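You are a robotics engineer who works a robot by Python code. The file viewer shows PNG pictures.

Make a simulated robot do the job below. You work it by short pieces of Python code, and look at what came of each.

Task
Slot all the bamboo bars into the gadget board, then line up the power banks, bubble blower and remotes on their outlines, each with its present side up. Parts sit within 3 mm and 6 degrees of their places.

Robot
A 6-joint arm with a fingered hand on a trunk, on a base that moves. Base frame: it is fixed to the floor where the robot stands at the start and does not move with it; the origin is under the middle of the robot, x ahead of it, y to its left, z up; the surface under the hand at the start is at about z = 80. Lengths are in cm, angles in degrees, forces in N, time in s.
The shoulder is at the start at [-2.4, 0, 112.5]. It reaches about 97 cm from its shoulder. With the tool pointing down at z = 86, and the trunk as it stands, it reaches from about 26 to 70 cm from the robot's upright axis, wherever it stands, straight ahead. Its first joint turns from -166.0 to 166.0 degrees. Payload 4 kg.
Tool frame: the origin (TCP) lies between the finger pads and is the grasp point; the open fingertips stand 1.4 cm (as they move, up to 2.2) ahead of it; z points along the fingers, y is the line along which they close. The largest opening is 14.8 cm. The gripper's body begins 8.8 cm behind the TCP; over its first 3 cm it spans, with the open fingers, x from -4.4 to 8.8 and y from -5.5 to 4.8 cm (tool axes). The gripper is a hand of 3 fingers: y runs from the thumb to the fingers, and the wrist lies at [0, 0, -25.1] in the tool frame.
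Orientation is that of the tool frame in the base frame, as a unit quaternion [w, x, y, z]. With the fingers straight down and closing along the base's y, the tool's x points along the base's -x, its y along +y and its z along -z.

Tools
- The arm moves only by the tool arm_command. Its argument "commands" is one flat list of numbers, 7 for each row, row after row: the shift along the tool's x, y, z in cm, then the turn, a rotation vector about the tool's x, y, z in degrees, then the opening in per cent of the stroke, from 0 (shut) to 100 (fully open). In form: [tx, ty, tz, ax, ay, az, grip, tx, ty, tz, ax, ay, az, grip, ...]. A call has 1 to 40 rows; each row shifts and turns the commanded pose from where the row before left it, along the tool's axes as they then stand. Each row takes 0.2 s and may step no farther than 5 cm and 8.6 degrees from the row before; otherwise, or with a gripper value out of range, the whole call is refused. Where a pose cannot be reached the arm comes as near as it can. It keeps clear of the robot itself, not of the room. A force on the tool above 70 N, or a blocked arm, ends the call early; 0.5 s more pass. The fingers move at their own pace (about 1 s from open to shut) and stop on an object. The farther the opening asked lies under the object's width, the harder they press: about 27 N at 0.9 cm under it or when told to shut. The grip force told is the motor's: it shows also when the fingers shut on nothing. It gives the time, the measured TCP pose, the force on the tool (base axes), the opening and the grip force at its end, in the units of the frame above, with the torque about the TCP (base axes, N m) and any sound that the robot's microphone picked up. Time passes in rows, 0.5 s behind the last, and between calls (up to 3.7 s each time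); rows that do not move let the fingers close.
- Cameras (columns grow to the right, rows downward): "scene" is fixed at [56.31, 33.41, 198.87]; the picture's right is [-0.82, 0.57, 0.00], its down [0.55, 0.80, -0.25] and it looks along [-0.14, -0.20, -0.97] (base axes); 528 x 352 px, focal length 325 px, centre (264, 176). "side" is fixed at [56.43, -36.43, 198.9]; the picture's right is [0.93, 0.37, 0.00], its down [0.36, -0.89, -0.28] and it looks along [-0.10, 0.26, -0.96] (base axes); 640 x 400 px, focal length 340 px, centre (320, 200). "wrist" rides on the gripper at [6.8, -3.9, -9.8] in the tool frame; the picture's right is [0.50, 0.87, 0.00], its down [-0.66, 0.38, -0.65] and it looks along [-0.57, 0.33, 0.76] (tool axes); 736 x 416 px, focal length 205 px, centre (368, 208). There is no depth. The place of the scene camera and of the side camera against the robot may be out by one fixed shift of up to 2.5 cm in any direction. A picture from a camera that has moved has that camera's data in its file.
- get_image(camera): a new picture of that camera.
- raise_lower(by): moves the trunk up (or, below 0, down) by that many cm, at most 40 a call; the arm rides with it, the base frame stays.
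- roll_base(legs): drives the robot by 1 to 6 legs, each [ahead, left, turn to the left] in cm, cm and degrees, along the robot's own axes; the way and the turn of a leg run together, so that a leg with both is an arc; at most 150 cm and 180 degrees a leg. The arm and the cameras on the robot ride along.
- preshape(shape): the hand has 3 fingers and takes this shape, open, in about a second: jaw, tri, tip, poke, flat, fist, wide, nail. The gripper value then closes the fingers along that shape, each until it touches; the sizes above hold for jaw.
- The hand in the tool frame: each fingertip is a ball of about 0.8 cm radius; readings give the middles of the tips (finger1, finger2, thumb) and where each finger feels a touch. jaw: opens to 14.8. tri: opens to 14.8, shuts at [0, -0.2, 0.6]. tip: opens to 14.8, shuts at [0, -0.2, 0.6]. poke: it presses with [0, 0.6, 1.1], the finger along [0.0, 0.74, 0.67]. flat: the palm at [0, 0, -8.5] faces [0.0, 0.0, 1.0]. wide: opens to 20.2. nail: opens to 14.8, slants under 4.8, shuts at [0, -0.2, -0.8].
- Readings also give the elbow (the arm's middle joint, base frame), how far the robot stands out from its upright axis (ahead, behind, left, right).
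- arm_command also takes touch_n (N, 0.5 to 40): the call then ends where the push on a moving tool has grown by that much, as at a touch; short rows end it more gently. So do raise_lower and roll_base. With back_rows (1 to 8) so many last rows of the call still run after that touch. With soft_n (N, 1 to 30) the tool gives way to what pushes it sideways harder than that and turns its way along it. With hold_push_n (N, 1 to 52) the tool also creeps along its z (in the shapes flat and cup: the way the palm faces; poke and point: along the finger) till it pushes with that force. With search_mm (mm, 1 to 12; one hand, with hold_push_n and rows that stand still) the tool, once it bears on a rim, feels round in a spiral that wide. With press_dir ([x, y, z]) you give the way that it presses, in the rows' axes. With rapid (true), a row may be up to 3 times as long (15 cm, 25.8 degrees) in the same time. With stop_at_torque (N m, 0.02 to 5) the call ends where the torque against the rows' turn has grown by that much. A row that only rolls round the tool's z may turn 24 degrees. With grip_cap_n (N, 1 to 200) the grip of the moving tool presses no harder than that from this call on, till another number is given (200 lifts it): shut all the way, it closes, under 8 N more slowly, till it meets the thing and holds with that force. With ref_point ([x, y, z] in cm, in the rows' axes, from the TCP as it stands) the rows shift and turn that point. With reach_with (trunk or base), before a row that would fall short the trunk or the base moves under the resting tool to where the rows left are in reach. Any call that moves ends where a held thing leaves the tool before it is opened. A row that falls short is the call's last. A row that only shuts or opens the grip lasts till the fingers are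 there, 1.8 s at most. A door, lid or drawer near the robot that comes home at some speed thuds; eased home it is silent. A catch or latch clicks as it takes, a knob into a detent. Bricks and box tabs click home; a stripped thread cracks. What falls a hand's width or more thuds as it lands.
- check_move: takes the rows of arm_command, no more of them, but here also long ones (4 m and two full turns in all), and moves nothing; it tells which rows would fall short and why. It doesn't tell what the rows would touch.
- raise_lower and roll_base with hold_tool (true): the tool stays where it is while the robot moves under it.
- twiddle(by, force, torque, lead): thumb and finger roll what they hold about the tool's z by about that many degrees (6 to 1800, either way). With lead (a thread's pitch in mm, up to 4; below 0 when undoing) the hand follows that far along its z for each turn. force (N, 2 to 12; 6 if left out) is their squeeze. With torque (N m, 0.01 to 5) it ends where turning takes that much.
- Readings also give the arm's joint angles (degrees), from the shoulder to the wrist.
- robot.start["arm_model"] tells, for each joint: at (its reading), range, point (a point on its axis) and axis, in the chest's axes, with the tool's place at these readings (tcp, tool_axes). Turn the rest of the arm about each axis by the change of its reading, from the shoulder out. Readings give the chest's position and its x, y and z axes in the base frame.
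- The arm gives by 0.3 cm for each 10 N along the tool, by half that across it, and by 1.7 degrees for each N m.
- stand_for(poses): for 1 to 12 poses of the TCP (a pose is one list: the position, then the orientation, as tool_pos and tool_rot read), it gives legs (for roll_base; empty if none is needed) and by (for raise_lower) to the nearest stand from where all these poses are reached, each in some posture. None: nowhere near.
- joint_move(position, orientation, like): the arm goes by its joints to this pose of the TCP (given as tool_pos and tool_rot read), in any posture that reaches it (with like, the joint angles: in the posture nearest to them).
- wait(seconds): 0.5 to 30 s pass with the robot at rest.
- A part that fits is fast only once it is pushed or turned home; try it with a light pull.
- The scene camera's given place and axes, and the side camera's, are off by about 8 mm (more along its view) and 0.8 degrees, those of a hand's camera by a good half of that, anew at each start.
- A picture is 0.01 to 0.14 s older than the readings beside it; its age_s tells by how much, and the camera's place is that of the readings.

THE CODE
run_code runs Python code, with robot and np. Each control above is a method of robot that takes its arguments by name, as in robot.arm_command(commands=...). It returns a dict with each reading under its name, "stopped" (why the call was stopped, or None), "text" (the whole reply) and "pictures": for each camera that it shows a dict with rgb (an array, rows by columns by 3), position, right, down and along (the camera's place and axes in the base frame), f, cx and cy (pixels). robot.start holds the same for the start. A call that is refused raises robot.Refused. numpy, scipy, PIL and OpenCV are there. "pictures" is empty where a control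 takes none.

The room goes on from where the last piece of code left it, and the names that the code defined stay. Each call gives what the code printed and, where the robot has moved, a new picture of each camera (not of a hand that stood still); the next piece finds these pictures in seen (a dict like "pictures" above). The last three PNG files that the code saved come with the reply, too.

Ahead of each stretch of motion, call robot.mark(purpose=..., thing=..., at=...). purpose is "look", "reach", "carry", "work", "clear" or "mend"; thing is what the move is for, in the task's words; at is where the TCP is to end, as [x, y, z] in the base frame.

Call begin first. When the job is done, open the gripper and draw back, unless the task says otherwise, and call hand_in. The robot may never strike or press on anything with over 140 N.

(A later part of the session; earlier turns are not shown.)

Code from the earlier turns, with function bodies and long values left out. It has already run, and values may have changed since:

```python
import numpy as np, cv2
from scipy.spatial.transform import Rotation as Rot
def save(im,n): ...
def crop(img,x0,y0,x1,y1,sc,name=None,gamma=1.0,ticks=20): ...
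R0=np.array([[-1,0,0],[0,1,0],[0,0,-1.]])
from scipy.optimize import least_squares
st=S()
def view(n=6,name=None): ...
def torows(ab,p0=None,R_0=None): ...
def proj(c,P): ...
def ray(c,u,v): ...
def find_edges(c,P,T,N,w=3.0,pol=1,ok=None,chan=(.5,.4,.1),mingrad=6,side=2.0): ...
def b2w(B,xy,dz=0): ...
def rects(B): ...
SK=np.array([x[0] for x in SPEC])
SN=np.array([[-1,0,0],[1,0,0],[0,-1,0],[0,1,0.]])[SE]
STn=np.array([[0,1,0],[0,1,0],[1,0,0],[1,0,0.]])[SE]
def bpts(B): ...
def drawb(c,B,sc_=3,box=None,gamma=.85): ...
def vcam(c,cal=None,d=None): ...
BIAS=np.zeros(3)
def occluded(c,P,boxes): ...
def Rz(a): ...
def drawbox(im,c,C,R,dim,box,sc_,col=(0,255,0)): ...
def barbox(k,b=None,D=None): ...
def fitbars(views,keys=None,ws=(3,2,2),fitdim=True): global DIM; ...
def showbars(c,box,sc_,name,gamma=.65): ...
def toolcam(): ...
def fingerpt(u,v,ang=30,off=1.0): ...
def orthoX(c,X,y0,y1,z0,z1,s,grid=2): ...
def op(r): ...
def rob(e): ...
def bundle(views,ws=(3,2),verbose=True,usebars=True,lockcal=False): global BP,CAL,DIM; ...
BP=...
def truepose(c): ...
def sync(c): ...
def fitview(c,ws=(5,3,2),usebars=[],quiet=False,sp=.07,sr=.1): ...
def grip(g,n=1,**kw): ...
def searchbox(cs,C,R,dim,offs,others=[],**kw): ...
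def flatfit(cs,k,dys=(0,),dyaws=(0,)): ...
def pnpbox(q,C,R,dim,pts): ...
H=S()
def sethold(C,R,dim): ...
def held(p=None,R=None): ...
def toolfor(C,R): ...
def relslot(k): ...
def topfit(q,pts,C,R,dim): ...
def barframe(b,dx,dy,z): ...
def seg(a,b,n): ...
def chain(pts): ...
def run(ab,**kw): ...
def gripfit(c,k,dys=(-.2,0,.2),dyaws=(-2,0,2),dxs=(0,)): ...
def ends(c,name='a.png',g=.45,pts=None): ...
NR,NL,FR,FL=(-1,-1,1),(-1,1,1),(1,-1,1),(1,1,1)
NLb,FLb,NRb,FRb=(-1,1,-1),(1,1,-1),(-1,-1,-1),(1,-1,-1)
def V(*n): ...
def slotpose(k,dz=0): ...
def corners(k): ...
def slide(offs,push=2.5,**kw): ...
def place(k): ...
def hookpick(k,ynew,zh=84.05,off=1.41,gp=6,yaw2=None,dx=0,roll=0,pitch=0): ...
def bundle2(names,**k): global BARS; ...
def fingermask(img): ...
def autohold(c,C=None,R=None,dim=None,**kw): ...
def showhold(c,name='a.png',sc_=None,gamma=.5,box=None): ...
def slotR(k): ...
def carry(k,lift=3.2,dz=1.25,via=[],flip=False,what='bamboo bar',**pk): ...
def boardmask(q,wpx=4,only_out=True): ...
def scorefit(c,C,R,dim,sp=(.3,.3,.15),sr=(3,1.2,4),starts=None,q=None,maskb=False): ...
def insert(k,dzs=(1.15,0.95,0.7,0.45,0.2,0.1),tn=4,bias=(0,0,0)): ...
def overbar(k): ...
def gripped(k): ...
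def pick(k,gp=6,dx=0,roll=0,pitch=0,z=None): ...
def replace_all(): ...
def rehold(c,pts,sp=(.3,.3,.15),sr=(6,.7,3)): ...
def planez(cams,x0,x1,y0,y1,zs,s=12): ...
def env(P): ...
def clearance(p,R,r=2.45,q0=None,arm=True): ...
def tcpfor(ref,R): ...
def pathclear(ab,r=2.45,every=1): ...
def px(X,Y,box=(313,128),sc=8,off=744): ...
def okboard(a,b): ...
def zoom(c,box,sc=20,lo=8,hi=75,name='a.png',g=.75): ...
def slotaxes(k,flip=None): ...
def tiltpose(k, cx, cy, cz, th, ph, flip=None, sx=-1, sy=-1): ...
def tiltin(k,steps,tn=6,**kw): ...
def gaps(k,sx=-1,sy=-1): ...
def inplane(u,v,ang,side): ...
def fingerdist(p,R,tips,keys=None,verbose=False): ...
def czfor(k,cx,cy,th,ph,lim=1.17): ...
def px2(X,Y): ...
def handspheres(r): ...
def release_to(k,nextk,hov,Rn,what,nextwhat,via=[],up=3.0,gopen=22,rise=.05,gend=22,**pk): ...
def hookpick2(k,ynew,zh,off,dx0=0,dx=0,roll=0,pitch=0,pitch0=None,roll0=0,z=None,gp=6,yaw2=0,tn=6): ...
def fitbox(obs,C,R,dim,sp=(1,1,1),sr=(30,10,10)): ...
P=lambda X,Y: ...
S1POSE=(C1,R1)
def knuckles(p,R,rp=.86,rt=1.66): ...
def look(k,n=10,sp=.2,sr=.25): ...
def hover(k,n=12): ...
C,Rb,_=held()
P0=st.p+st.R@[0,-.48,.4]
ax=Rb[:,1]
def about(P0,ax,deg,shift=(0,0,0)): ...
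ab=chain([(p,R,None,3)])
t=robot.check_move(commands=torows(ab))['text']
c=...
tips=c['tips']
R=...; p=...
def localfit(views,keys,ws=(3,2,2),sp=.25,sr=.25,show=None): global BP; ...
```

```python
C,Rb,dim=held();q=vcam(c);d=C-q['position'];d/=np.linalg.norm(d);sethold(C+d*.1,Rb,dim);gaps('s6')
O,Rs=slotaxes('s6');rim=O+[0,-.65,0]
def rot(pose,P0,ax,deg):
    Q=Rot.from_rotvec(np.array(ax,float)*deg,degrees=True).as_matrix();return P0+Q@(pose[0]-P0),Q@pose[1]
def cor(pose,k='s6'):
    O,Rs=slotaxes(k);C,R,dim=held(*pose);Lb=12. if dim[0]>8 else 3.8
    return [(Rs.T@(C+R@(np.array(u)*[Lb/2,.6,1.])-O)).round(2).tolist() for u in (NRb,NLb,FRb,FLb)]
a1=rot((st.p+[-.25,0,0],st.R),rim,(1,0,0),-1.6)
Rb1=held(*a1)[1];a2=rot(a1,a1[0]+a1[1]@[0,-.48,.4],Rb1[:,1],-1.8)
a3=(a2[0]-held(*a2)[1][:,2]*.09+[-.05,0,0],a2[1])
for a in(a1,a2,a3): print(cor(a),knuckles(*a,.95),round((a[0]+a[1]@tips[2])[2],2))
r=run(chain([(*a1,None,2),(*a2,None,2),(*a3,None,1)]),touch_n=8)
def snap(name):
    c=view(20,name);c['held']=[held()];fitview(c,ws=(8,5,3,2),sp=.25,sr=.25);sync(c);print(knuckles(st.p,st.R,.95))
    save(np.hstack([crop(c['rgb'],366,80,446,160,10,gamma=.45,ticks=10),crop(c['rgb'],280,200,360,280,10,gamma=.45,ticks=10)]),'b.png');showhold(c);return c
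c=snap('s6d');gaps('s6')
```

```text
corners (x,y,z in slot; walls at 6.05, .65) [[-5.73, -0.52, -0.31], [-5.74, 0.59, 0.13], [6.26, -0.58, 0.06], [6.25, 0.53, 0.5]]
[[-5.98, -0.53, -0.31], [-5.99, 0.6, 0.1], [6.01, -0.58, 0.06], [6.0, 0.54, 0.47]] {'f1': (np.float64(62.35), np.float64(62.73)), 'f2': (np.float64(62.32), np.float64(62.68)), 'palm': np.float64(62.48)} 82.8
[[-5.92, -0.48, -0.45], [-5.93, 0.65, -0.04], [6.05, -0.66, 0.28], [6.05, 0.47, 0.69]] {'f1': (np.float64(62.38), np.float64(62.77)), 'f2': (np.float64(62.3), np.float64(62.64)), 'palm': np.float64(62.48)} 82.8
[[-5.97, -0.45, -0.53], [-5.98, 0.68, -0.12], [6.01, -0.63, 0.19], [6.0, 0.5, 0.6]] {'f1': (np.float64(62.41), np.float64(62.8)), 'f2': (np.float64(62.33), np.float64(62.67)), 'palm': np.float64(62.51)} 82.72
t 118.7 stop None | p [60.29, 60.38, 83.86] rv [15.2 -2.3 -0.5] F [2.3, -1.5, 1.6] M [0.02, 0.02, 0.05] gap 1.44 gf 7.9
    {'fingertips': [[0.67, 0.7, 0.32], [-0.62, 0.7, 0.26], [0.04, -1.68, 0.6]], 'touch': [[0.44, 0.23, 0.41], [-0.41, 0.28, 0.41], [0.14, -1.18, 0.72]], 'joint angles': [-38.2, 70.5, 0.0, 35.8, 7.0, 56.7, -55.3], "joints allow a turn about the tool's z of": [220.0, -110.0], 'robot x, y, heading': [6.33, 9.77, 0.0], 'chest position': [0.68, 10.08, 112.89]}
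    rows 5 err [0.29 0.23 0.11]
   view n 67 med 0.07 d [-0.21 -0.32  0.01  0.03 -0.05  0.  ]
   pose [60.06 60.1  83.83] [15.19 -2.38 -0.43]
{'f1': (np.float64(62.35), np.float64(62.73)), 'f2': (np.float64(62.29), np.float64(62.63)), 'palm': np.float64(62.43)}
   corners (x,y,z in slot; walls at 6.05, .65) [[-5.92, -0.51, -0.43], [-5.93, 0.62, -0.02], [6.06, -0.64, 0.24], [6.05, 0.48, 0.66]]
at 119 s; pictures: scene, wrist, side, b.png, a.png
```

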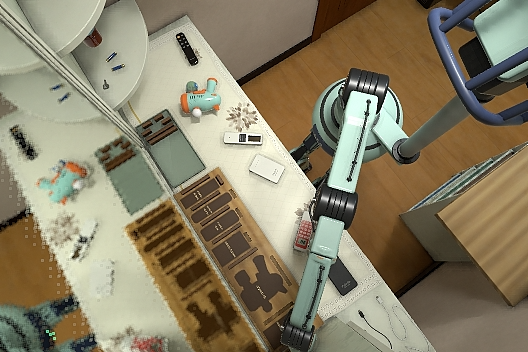

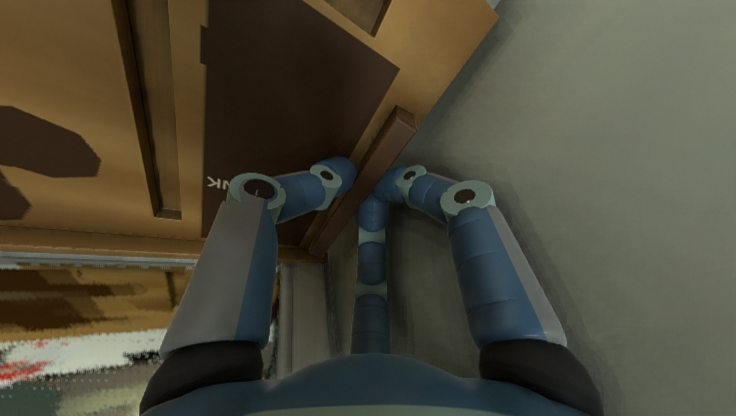

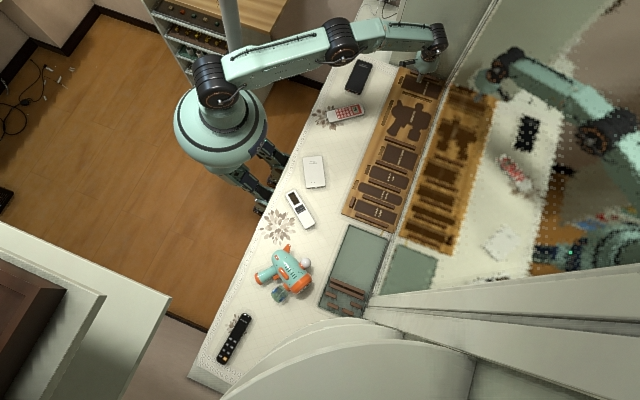

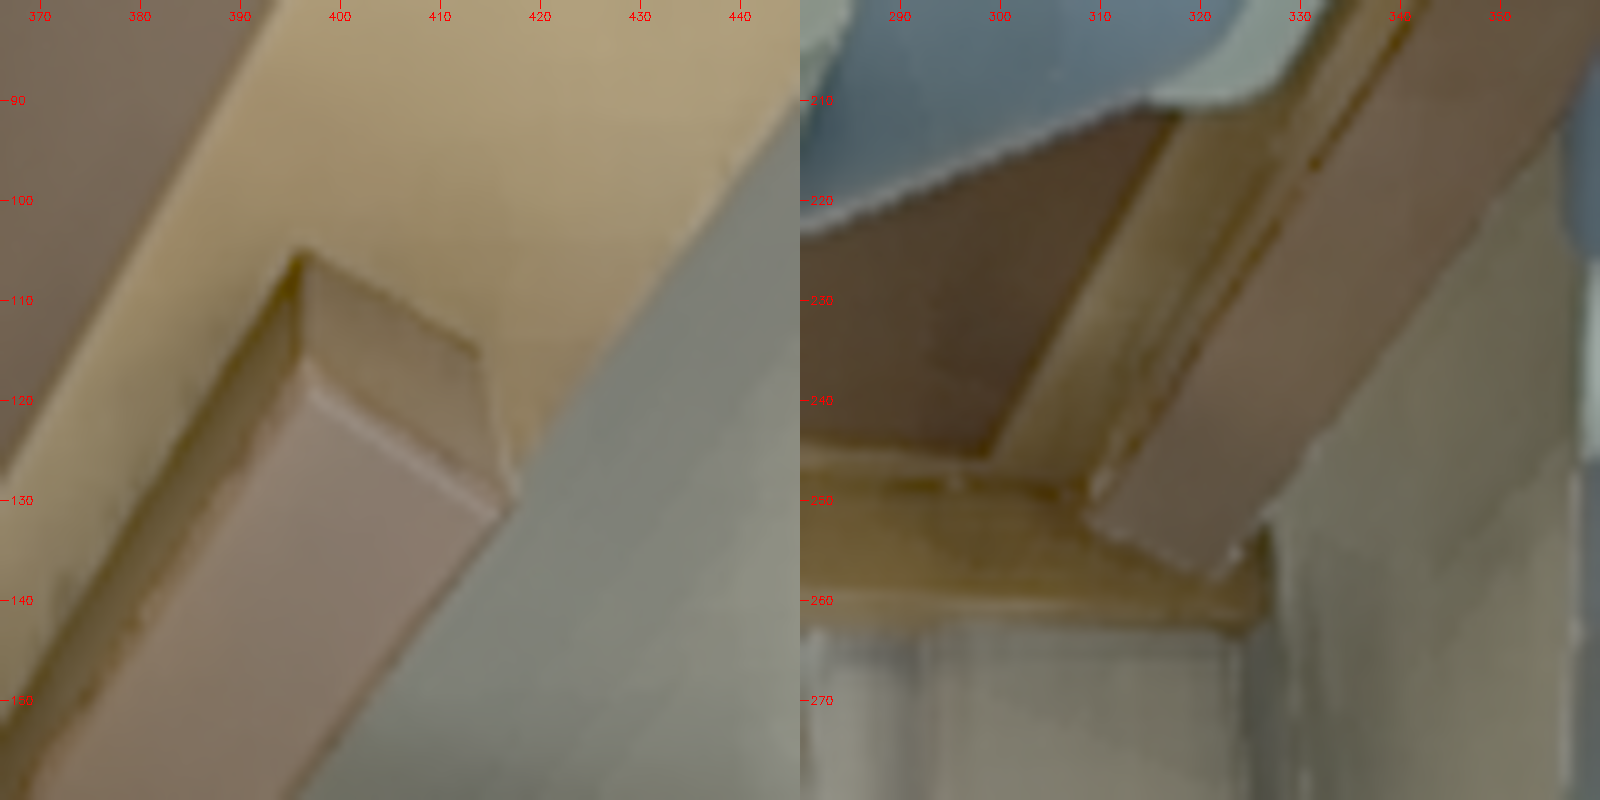

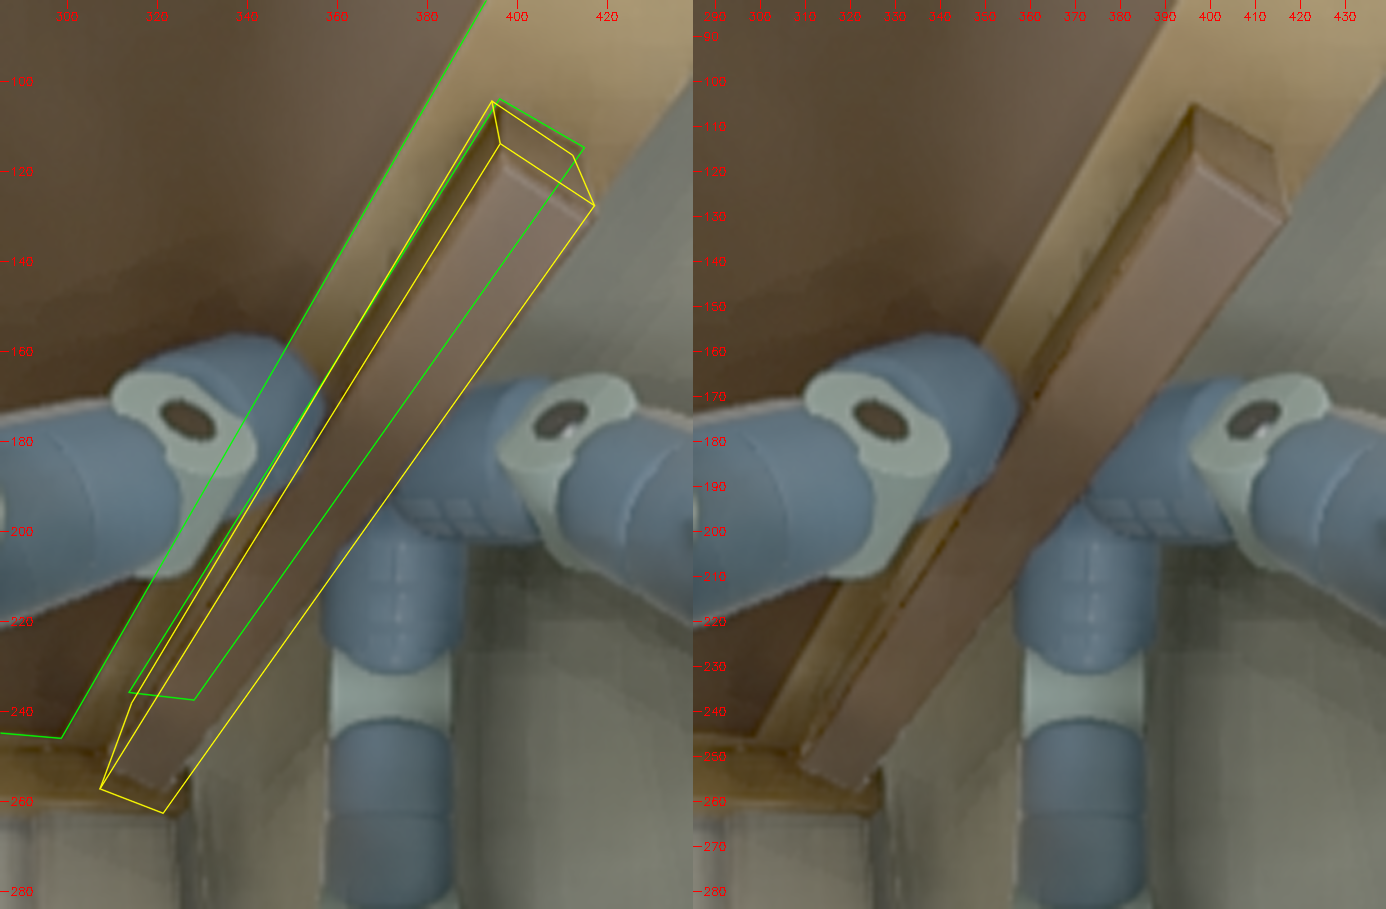

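```python
Hs=(H.t.copy(),H.R.copy())
for sp in((.15,.08,.15),(.15,.03,.04)):
    H.t,H.R=Hs[0].copy(),Hs[1].copy()
    rehold(c,[(NR,(396.3,116.5)),(NL,(417.8,130.6)),(FR,(308.3,251.9)),(FL,(321.9,258.1))],sp=sp,sr=(2,10,2))
    relslot('s6');gaps('s6')
showhold(c)
zoom(c,(384,96,426,140),20,30,130,'b.png');
```

```text
pnp [-0.06 -0.01 -0.05  0.86  3.89 -0.34] res [ 0.  -0.1 -0.   0.1 -0.   0.3  0.  -0.3] tips in bar [[-2.03, 1.24, 0.61], [-0.75, 1.25, 0.74], [-1.4, -1.15, 0.61]]
   bar in slot axes [-0.04 -0.35  0.78] [21.   0.6  0.3]
   corners (x,y,z in slot; walls at 6.05, .65) [[-6.05, -0.59, -0.1], [-6.06, 0.53, 0.33], [5.95, -0.51, -0.21], [5.94, 0.61, 0.22]]
   pnp [-0.07 -0.01 -0.01  1.3   4.15 -0.28] res [-0.  -0.2  0.1  0.2  0.   0.3  0.1 -0.2] tips in bar [[-2.01, 1.25, 0.55], [-0.73, 1.25, 0.68], [-1.39, -1.15, 0.57]]
   bar in slot axes [-0.06 -0.36  0.82] [21.5  0.8  0.4]
   corners (x,y,z in slot; walls at 6.05, .65) [[-6.08, -0.62, -0.04], [-6.08, 0.5, 0.4], [5.92, -0.49, -0.2], [5.92, 0.62, 0.24]]
at 119 s; pictures: a.png, b.png
```

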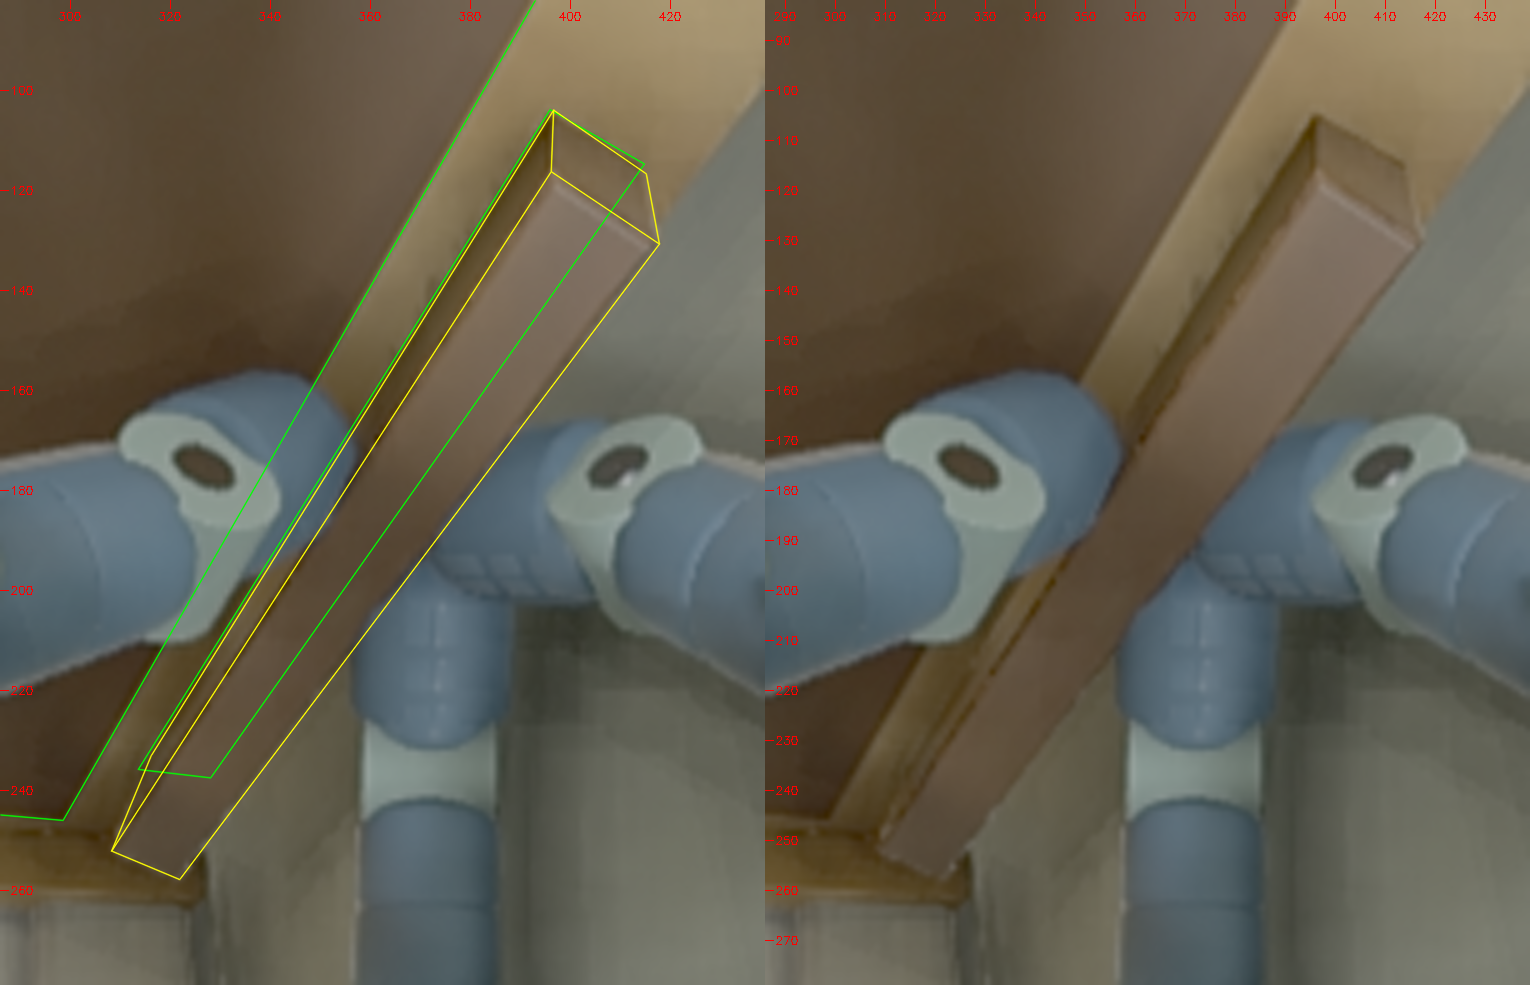

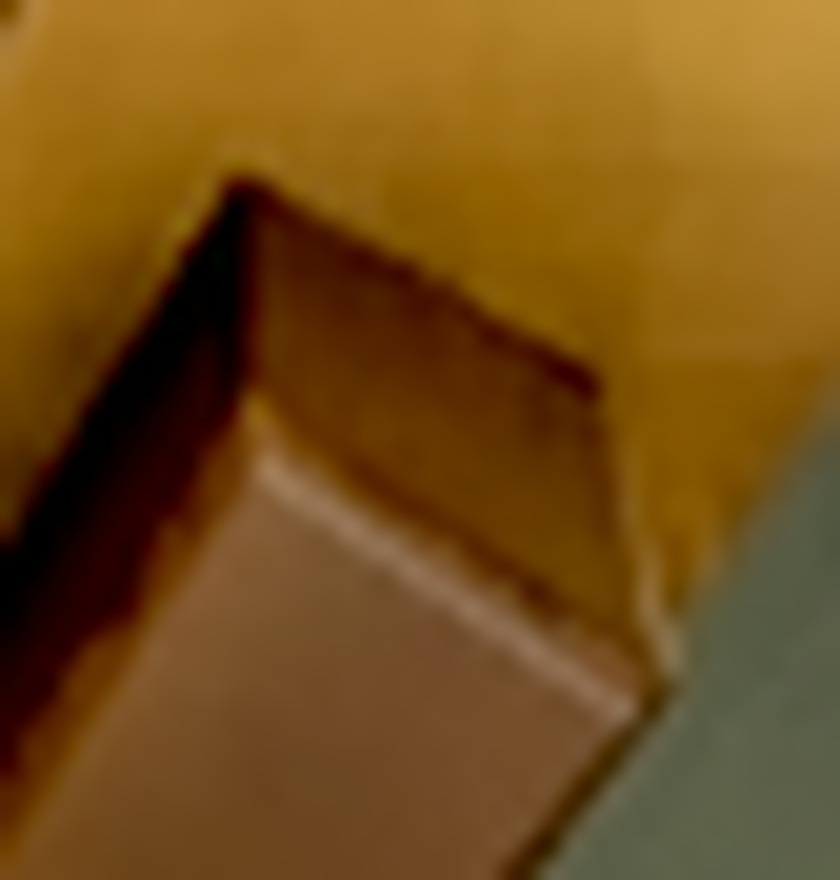

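```python
C1,R1=S1POSE;dm=np.array([3.8,1.2,2.0]);ims=[]
for nm in('overL6','gripL6','liftL6'):
    v=V(nm)[0];q=vcam(v)
    u,w=proj(q,C1).astype(int);box=(u-42,w-30,u+42,w+30)
    im=crop(v['rgb'],*box,12,gamma=.6,ticks=10)
    x0,x1,y0,y1=rects(BP)['t0'];P=np.array([b2w(BP,p) for p in([x0,y0],[x1,y0],[x1,y1],[x0,y1])])
    for a in proj(q,P): cv2.drawMarker(im,tuple(((a-box[:2])*12).astype(int)),(0,255,0),cv2.MARKER_CROSS,12,1)
    ims.append(im);print(box,q['position'].round(1))
save(ims[0],'a.png');save(ims[2],'b.png')
```

```text
(np.int64(605), np.int64(206), np.int64(689), np.int64(266)) [ 53.1 -27.5  93.8]
(np.int64(584), np.int64(193), np.int64(668), np.int64(253)) [ 52.8 -26.7  91.7]
(np.int64(554), np.int64(163), np.int64(638), np.int64(223)) [ 53.2 -25.9  94.9]
at 119 s; pictures: a.png, b.png
```

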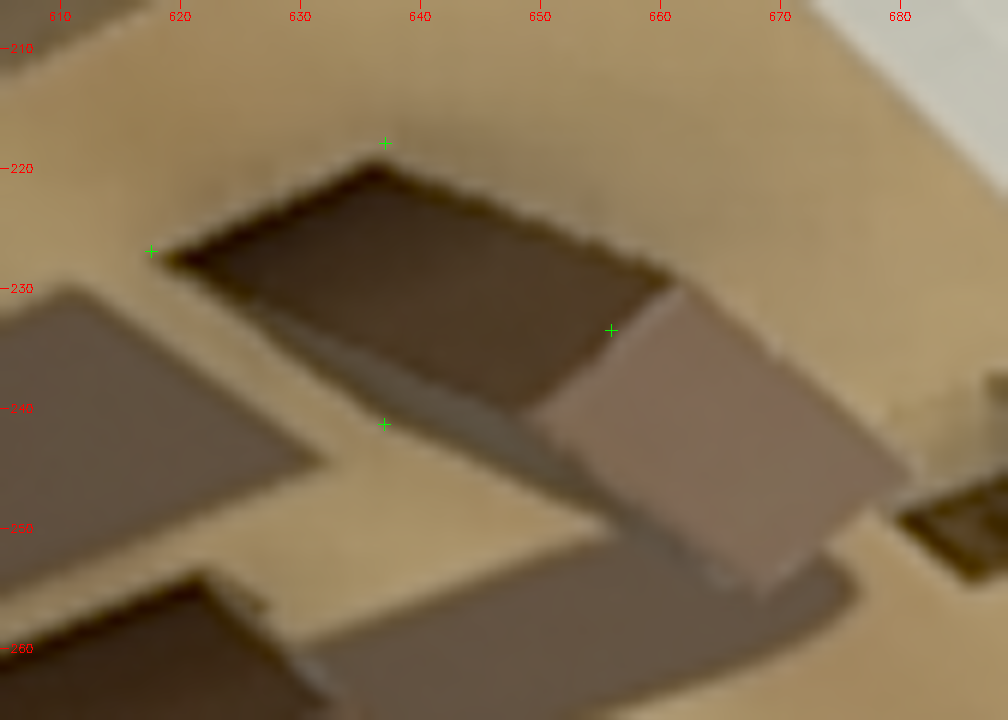

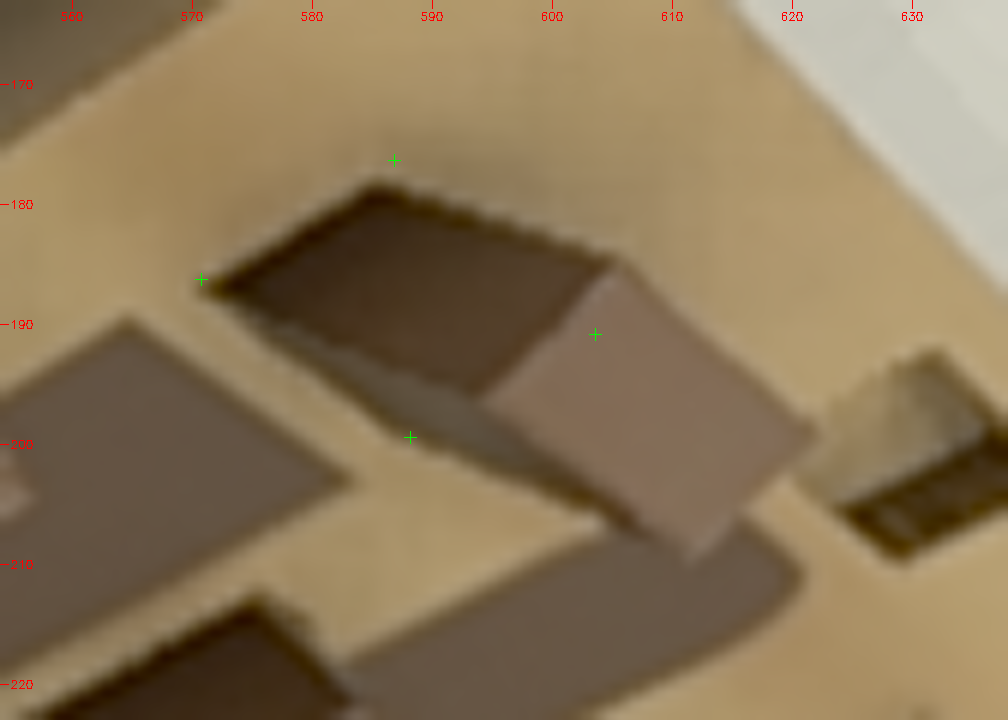

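```python
for nm,box,pts in(('overL6',(605,206),[(375,157),(682,279),(160,260),(522,412)]),('liftL6',(554,163),[(378,182),(618,258),(202,292),(480,399)])):
    q=vcam(V(nm)[0]);W=[]
    for X,Y in pts:
        d=ray(q,box[0]+X/12,box[1]+Y/12);W.append(q['position']+d*(-2.1-q['position'][1])/d[1])
    W=np.array(W);print(W.round(2).tolist())
    print('lean',[round(float(np.degrees(np.arctan2(-(b-a)[0],(b-a)[2]))),1) for a,b in((W[0],W[1]),(W[2],W[3]))],'top',round(float(np.degrees(np.arctan2((W[3]-W[1])[2],(W[3]-W[1])[0]))),1),'w',np.linalg.norm(W[3]-W[1]).round(2),'h',np.linalg.norm(W[3]-W[2]).round(2),np.linalg.norm(W[1]-W[0]).round(2))
```

```text
[[52.75, -2.1, 81.67], [52.28, -2.1, 83.13], [53.98, -2.1, 81.69], [53.33, -2.1, 83.5]]
lean [17.7, 19.7] top 19.2 w 1.11 h 1.92 1.53
[[52.82, -2.1, 81.7], [52.31, -2.1, 83.1], [54.03, -2.1, 81.71], [53.42, -2.1, 83.5]]
lean [19.6, 18.8] top 19.6 w 1.18 h 1.89 1.49
at 119 s; pictures: none, as the robot has not moved
```

```python
H.t,H.R=Hs[0].copy(),Hs[1].copy()
rehold(c,[(NR,(396.3,116.5)),(NL,(417.8,130.6)),(FR,(308.3,251.9)),(FL,(321.9,258.1))],sp=(.15,.08,.15),sr=(2,10,2))
th=st.p+st.R@c['tips'][2]
a1=rot((st.p+[.06,0,0.03],st.R),th,(1,0,0),1.6);a1=(a1[0]+[0,.08,0],a1[1]);a2=(a1[0]+[0,0,-.3],a1[1])
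print(knuckles(*a1,.95))
r=run(chain([(*a1,None,2),(*a2,None,2),(*a2,None,1)]),touch_n=10,grip_cap_n=4)
c=snap('s6e');gaps('s6')
```

```text
pnp [-0.06 -0.01 -0.05  0.86  3.89 -0.34] res [ 0.  -0.1 -0.   0.1 -0.   0.3  0.  -0.3] tips in bar [[-2.03, 1.24, 0.61], [-0.75, 1.25, 0.74], [-1.4, -1.15, 0.61]]
{'f1': (np.float64(62.37), np.float64(62.66)), 'f2': (np.float64(62.3), np.float64(62.56)), 'palm': np.float64(62.21)}
t 119.8 stop None | p [60.33, 60.39, 83.84] rv [16.2 -2.5 -0.6] F [-0.1, -1.0, 4.7] M [-0.02, 0.03, 0.03] gap 1.43 gf 3.9
    {'fingertips': [[0.69, 0.82, 0.38], [-0.73, 0.78, 0.43], [-0.03, -1.66, 0.54]], 'touch': [[0.57, 0.19, 0.46], [-0.55, 0.32, 0.38], [0.13, -1.26, 0.91]], 'joint angles': [-37.9, 69.8, 0.0, 37.7, 8.2, 54.8, -56.4], "joints allow a turn about the tool's z of": [230.0, -110.0], 'robot x, y, heading': [6.33, 9.77, 0.0], 'chest position': [0.63, 10.06, 112.9]}
    rows 5 err [0.21 0.24 0.24]
   view n 68 med 0.07 d [-0.24 -0.36 -0.01  0.02 -0.06  0.09]
   pose [60.06 60.11 83.79] [16.24 -2.58 -0.35]
{'f1': (np.float64(62.33), np.float64(62.65)), 'f2': (np.float64(62.27), np.float64(62.56)), 'palm': np.float64(62.25)}
   corners (x,y,z in slot; walls at 6.05, .65) [[-6.03, -0.55, -0.16], [-6.04, 0.56, 0.29], [5.96, -0.45, -0.23], [5.96, 0.66, 0.23]]
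at 120 s; pictures: scene, wrist, side, b.png, a.png
```

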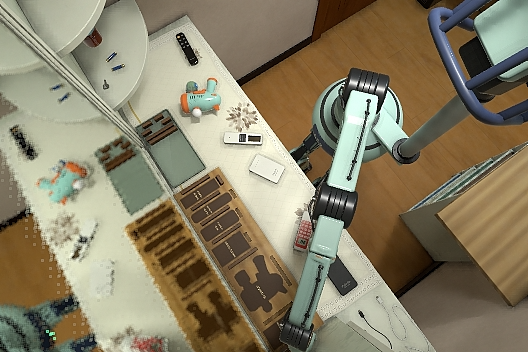

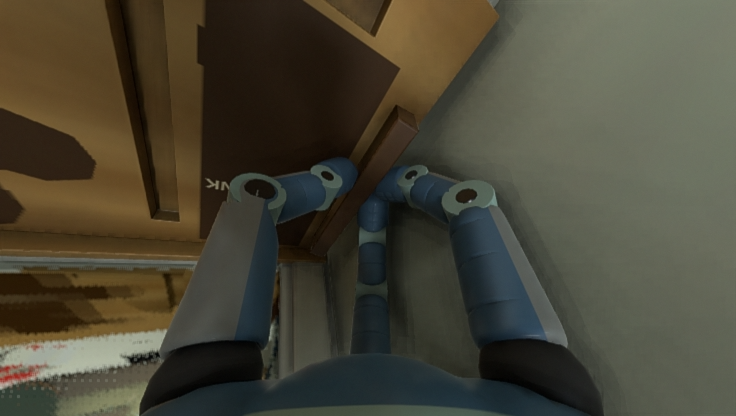

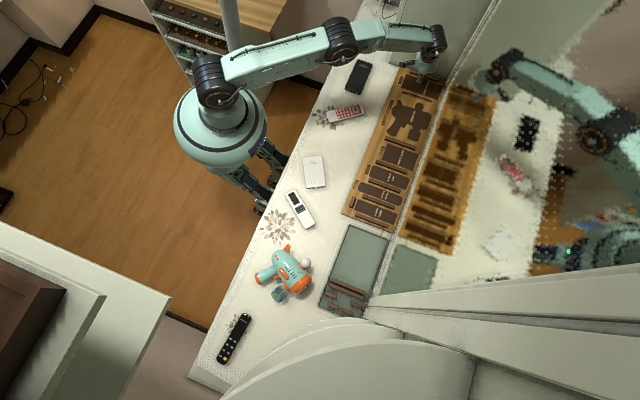

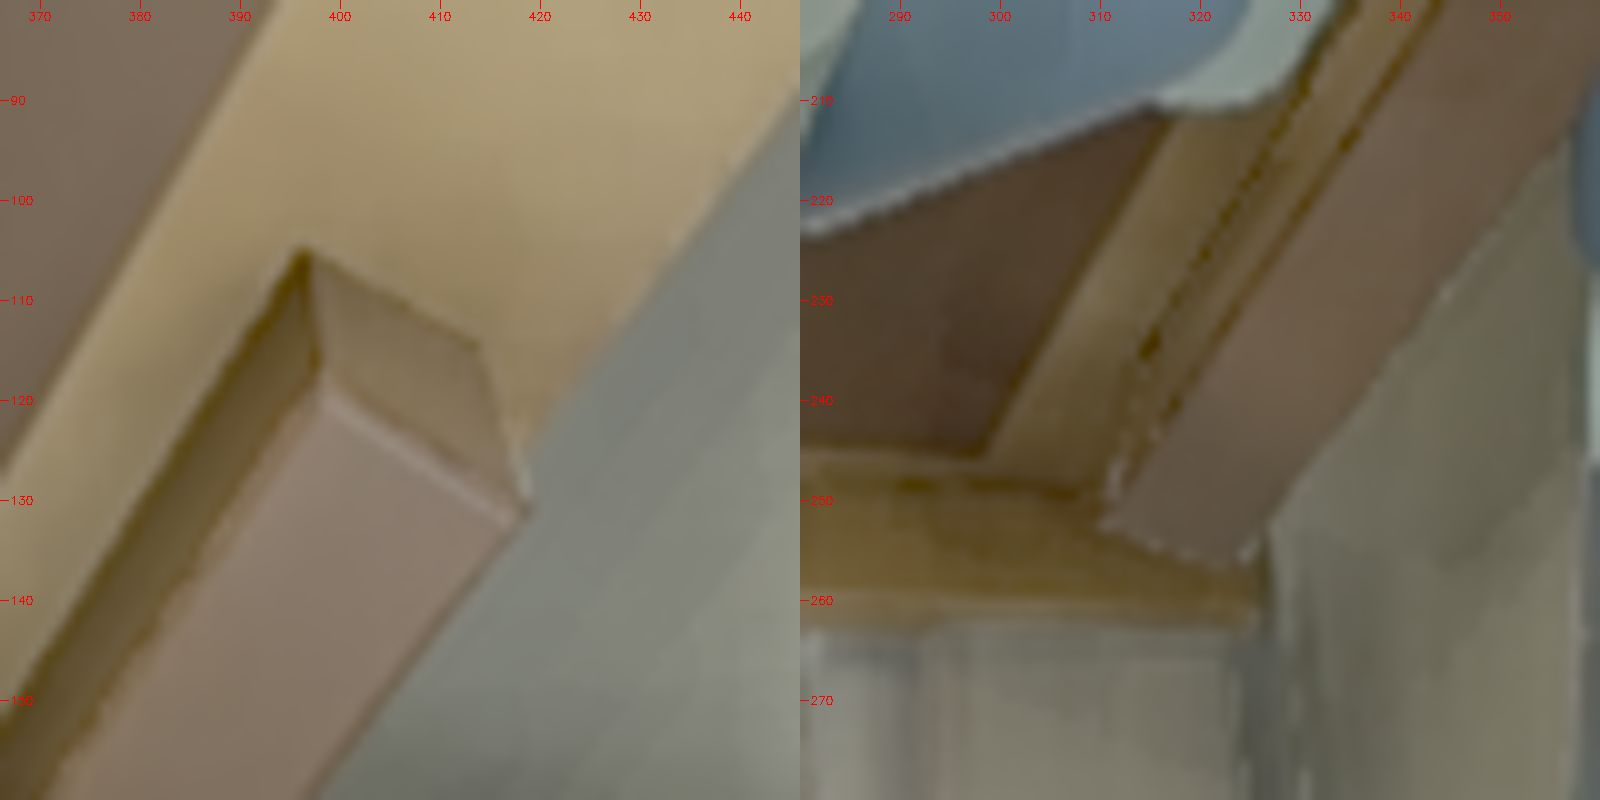

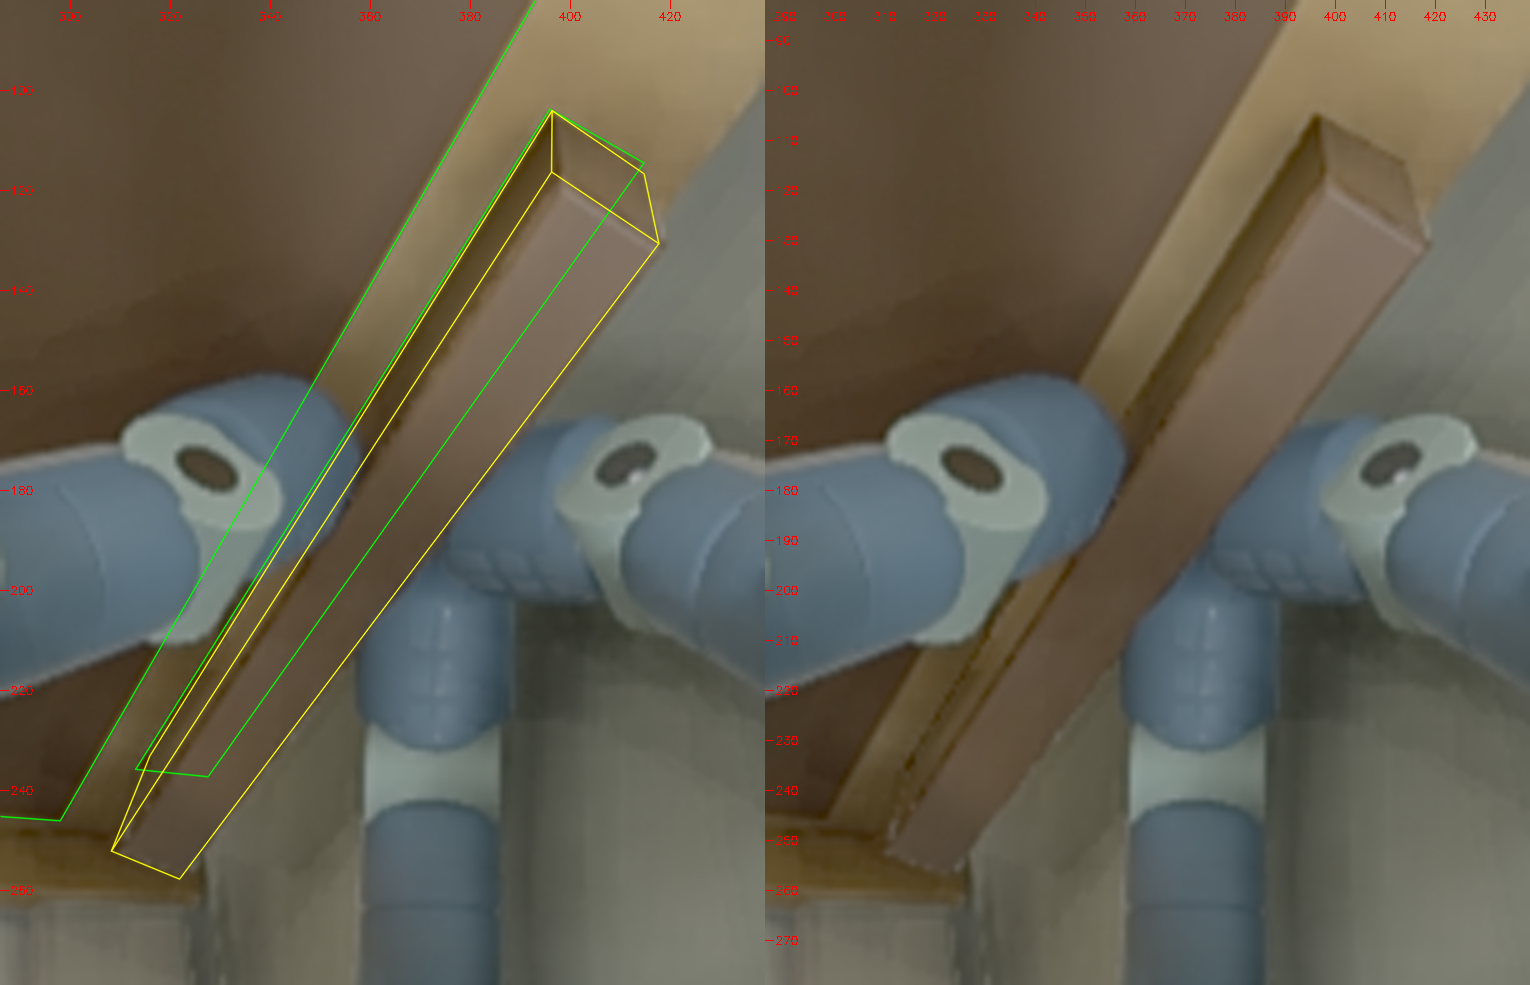

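```python
Hs=(H.t.copy(),H.R.copy())
rehold(c,[(NR,(398.0,116.8)),(NL,(419.6,130.6)),(FR,(309.7,252.0)),(FL,(324.2,257.6))],sp=(.15,.1,.12),sr=(6,5,2))
relslot('s6');gaps('s6')
C,R,dim=held();C2,R2=scorefit(c,C,R,dim,sp=(.08,.08,.1),sr=(4,2,1),starts=[(0,0,0,0,0,0),(0,0,0,-3,0,0)]);O,Rs=slotaxes('s6')
print(Rot.from_matrix(Rs.T@R2).as_rotvec(degrees=True).round(1),[(Rs.T@(C2+R2@(np.array(u)*[6,.6,1.])-O)).round(2).tolist() for u in (NRb,NLb,FRb,FLb)])
box=(384,96,428,140);im=zoom(c,box,20,20,120,None);im2=im.copy();drawbox(im,vcam(c),C,R,dim,box,20,(255,255,0));drawbox(im,vcam(c),C2,R2,dim,box,20,(0,255,255));save(np.hstack([im,im2]),'a.png')
```

```text
pnp [-0.06  0.05  0.   -1.99  0.48  0.32] res [-0.  -0.1 -0.   0.1  0.3  0.2 -0.4 -0.2] tips in bar [[-1.99, 1.3, 0.56], [-0.57, 1.24, 0.6], [-1.29, -1.2, 0.61]]
   bar in slot axes [-0.09 -0.27  0.77] [20.1  0.8  0.8]
   corners (x,y,z in slot; walls at 6.05, .65) [[-6.09, -0.59, -0.1], [-6.11, 0.54, 0.31], [5.9, -0.39, -0.23], [5.89, 0.74, 0.18]]
   scorefit [ 0.06 -0.03 -0.   -3.08 -0.36 -0.6 ] score 0.626
[17.   0.5  0.2] [[-6.04, -0.61, -0.12], [-6.04, 0.54, 0.23], [5.96, -0.55, -0.22], [5.96, 0.6, 0.13]]
at 120 s; pictures: a.png
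```

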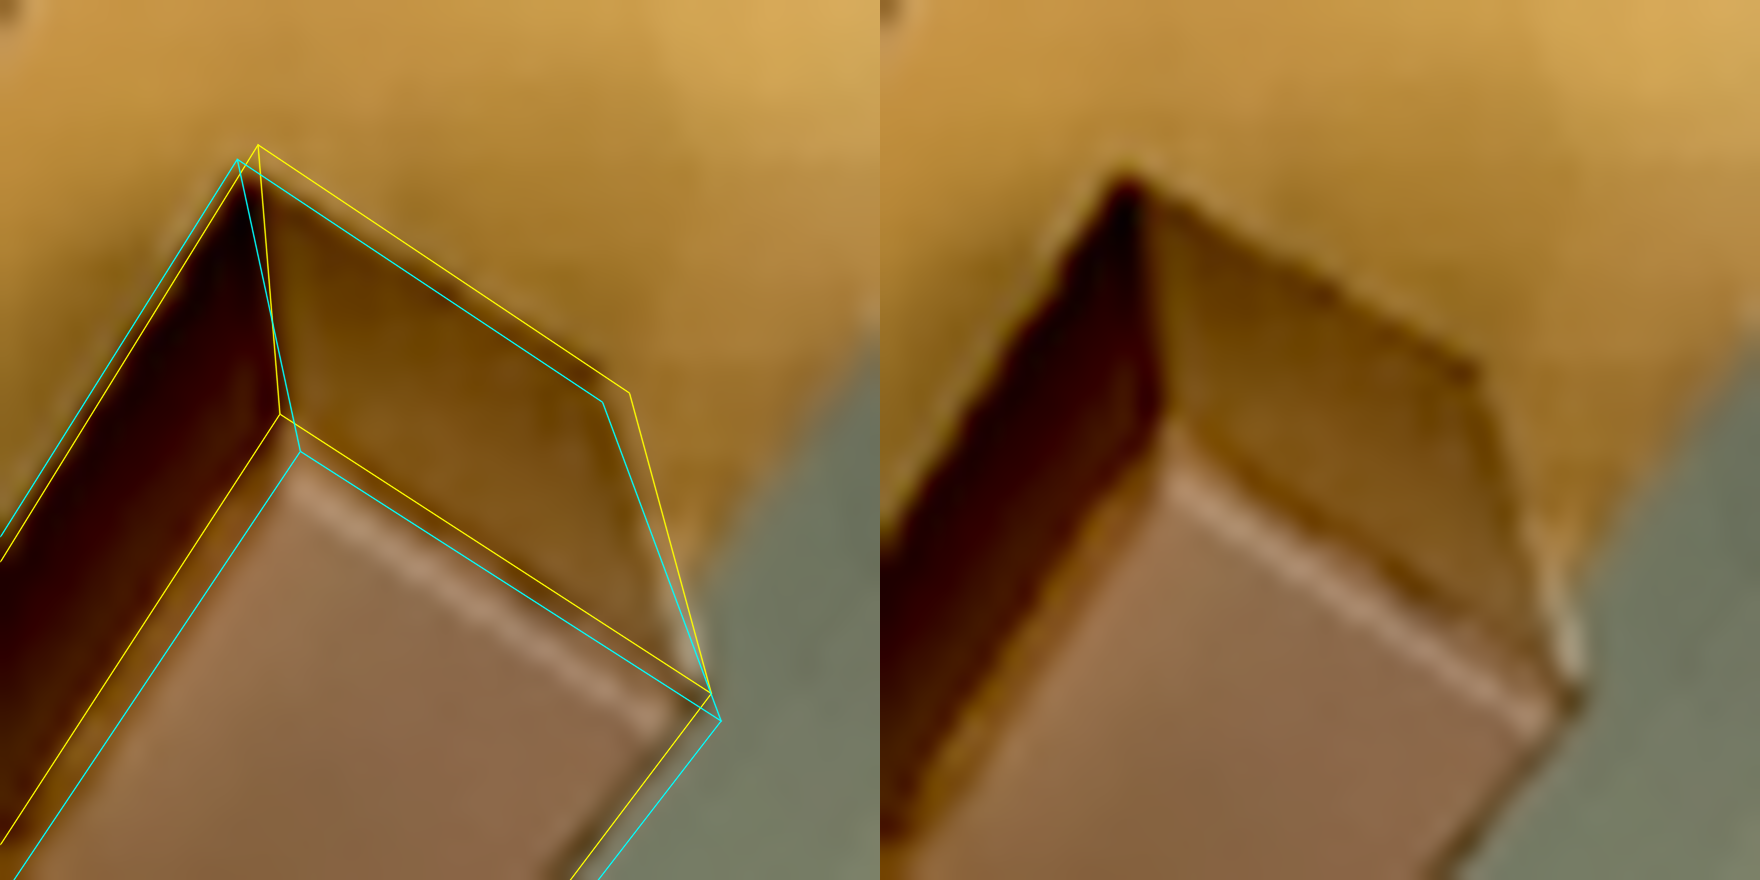

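```python
def sim2d(beta,D,gap,W=1.3,mu=.6,bev=0.,thumb=None,T=.35):
    w,h=1.2,2.0;b=np.radians(beta);I=(w*w+h*h)/12;g=981.;dt=2e-5;k=2e6;cd=1500.
    pts=np.array([(-w/2+bev,-h/2),(w/2-bev,-h/2),(w/2,-h/2+bev),(w/2,h/2),(-w/2,h/2),(-w/2,-h/2+bev)]) if bev else np.array([(-w/2,-h/2),(w/2,-h/2),(w/2,h/2),(-w/2,h/2)])
    E=np.roll(pts,-1,0)-pts;Nn=np.stack([E[:,1],-E[:,0]],1);Nn/=np.linalg.norm(Nn,axis=1)[:,None];dd=np.sum(Nn*pts,1)
    Rm=lambda a:np.array([[np.cos(a),-np.sin(a)],[np.sin(a),np.cos(a)]])
    x=np.array([D*np.tan(b)+gap,-D])-Rm(b)@[-w/2,-h/2];v=np.zeros(2);om=0.
    tp=None if thumb is None else x+Rm(b)@[-w/2-thumb,.6]
    for it in range(int(T/dt)):
        R=Rm(b);F=np.array([0,-g]);M=0;cs=[]
        for P in x+pts@R.T:
            if P[1]<-.8: cs.append((P,np.array([0,1.]),-.8-P[1]))
            if P[1]<0:
                if P[0]<0: cs.append((P,np.array([1.,0]),-P[0]) if -P[0]<-P[1] else (P,np.array([0,1.]),-P[1]))
                if P[0]>W: cs.append((P,np.array([-1.,0]),P[0]-W) if P[0]-W<-P[1] else (P,np.array([0,1.]),-P[1]))
        for P in [np.array([0.,0]),np.array([W,0.])]+([tp] if tp is not None else []):
            s_=Nn@(R.T@(P-x))-dd;j=s_.argmax()
            if s_[j]<0: cs.append((P,-(R@Nn[j]),-s_[j]))
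        for P,n,pen in cs:
            r=P-x;vp=v+om*np.array([-r[1],r[0]]);fn=max(0,k*pen-cd*(vp@n));t=np.array([-n[1],n[0]]);ft=-np.clip(8000*(vp@t),-mu*fn,mu*fn)
            f=fn*n+ft*t;F=F+f;M+=r[0]*f[1]-r[1]*f[0]
        v=v+F*dt;om+=M/I*dt;x=x+v*dt;b+=om*dt
    return round(np.degrees(b),1),round(x[1]+.8-1,2)
import time;t0=time.time()
for W in(1.27,1.32):
    for mu in(.4,.9):
        print(W,mu,[(be,D,sim2d(be,D,0,W,mu,T=.14)) for be,D in((17,.17),(17,.28),(14,.17),(10,.15))],'guided',sim2d(17,.17,0,W,mu,thumb=0,T=.14),round(time.time()-t0))
```

```text
1.27 0.4 [(17, 0.17, (np.float64(56.2), np.float64(0.27))), (17, 0.28, (np.float64(17.7), np.float64(0.53))), (14, 0.17, (np.float64(15.4), np.float64(0.5))), (10, 0.15, (np.float64(-0.0), np.float64(-0.0)))] guided (np.float64(15.5), np.float64(0.51)) 1
1.27 0.9 [(17, 0.17, (np.float64(18.6), np.float64(0.54))), (17, 0.28, (np.float64(17.4), np.float64(0.53))), (14, 0.17, (np.float64(15.1), np.float64(0.5))), (10, 0.15, (np.float64(10.7), np.float64(0.41)))] guided (np.float64(16.3), np.float64(0.52)) 3
1.32 0.4 [(17, 0.17, (np.float64(20.6), np.float64(0.42))), (17, 0.28, (np.float64(19.0), np.float64(0.4))), (14, 0.17, (np.float64(0.4), np.float64(0.0))), (10, 0.15, (np.float64(0.0), np.float64(-0.0)))] guided (np.float64(-0.4), np.float64(0.0)) 5
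1.32 0.9 [(17, 0.17, (np.float64(19.4), np.float64(0.4))), (17, 0.28, (np.float64(17.8), np.float64(0.38))), (14, 0.17, (np.float64(15.8), np.float64(0.34))), (10, 0.15, (np.float64(-0.0), np.float64(-0.0)))] guided (np.float64(16.1), np.float64(0.34)) 6
at 120 s; pictures: none, as the robot has not moved
```

```python
sethold(C2,R2,dim)
th=st.p+st.R@c['tips'][2]
a1=(st.p.copy(),st.R.copy());a2=rot((st.p+[0,.1,.3],st.R),th,(1,0,0),6)
print(knuckles(*a2,2.05))
robot.mark(purpose='clear',thing='bamboo bar',at=[60.1,60.0,84.2])
r=run(chain([(*a1,17,1),(*a2,17,2)]),touch_n=14)
def snap2(name):
    c=view(16,name);c['held']=[slotpose('s6',.3)+((12,1.8,2.4),)];fitview(c,ws=(8,5,3,2),sp=.25,sr=.25);sync(c)
    q=vcam(c);C,R=slotpose('s6',0);box=(280,70,450,280);im=crop(c['rgb'],*box,4.5,gamma=.5,ticks=10);im2=im.copy();drawbox(im,q,C,R,np.array([11.95,1.17,2.0]),box,4.5,(0,255,0));save(np.hstack([im,im2]),'a.png')
    print('tips',[(st.p+st.R@t).round(2).tolist() for t in c['tips']]);return c
c=snap2('s6f')
```

```text
{'f1': (np.float64(62.41), np.float64(62.49)), 'f2': (np.float64(62.31), np.float64(62.34)), 'palm': np.float64(61.18)}
t 122.0 stop None | p [60.21, 60.36, 84.12] rv [22.6 -2.4 -0.8] F [-2.2, -4.4, 3.2] M [-0.06, 0.05, 0.1] gap 2.63 gf 0.1
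    {'fingertips': [[2.1, 1.0, 0.73], [-2.05, 1.2, 0.66], [-0.05, -2.03, 0.59]], 'touch': [[3.52, 2.57, -0.52], None, [0.51, -2.2, 1.47]], 'joint angles': [-36.1, 65.5, 0.0, 47.5, 16.9, 46.7, -64.0], "joints allow a turn about the tool's z of": [230.0, -100.0], 'robot x, y, heading': [6.33, 9.77, 0.0], 'chest position': [0.64, 10.06, 112.89]}
    rows 3 err [ 0.15  0.3  -0.13]
   view n 61 med 0.09 d [-0.17 -0.32  0.01 -0.11 -0.22  0.06]
   pose [60.01 59.96 84.08] [22.46 -2.67 -0.67]
tips [[57.95, 61.2, 83.7], [62.09, 61.28, 84.02], [60.08, 58.31, 82.76]]
at 122 s; pictures: scene, wrist, side, a.png
```

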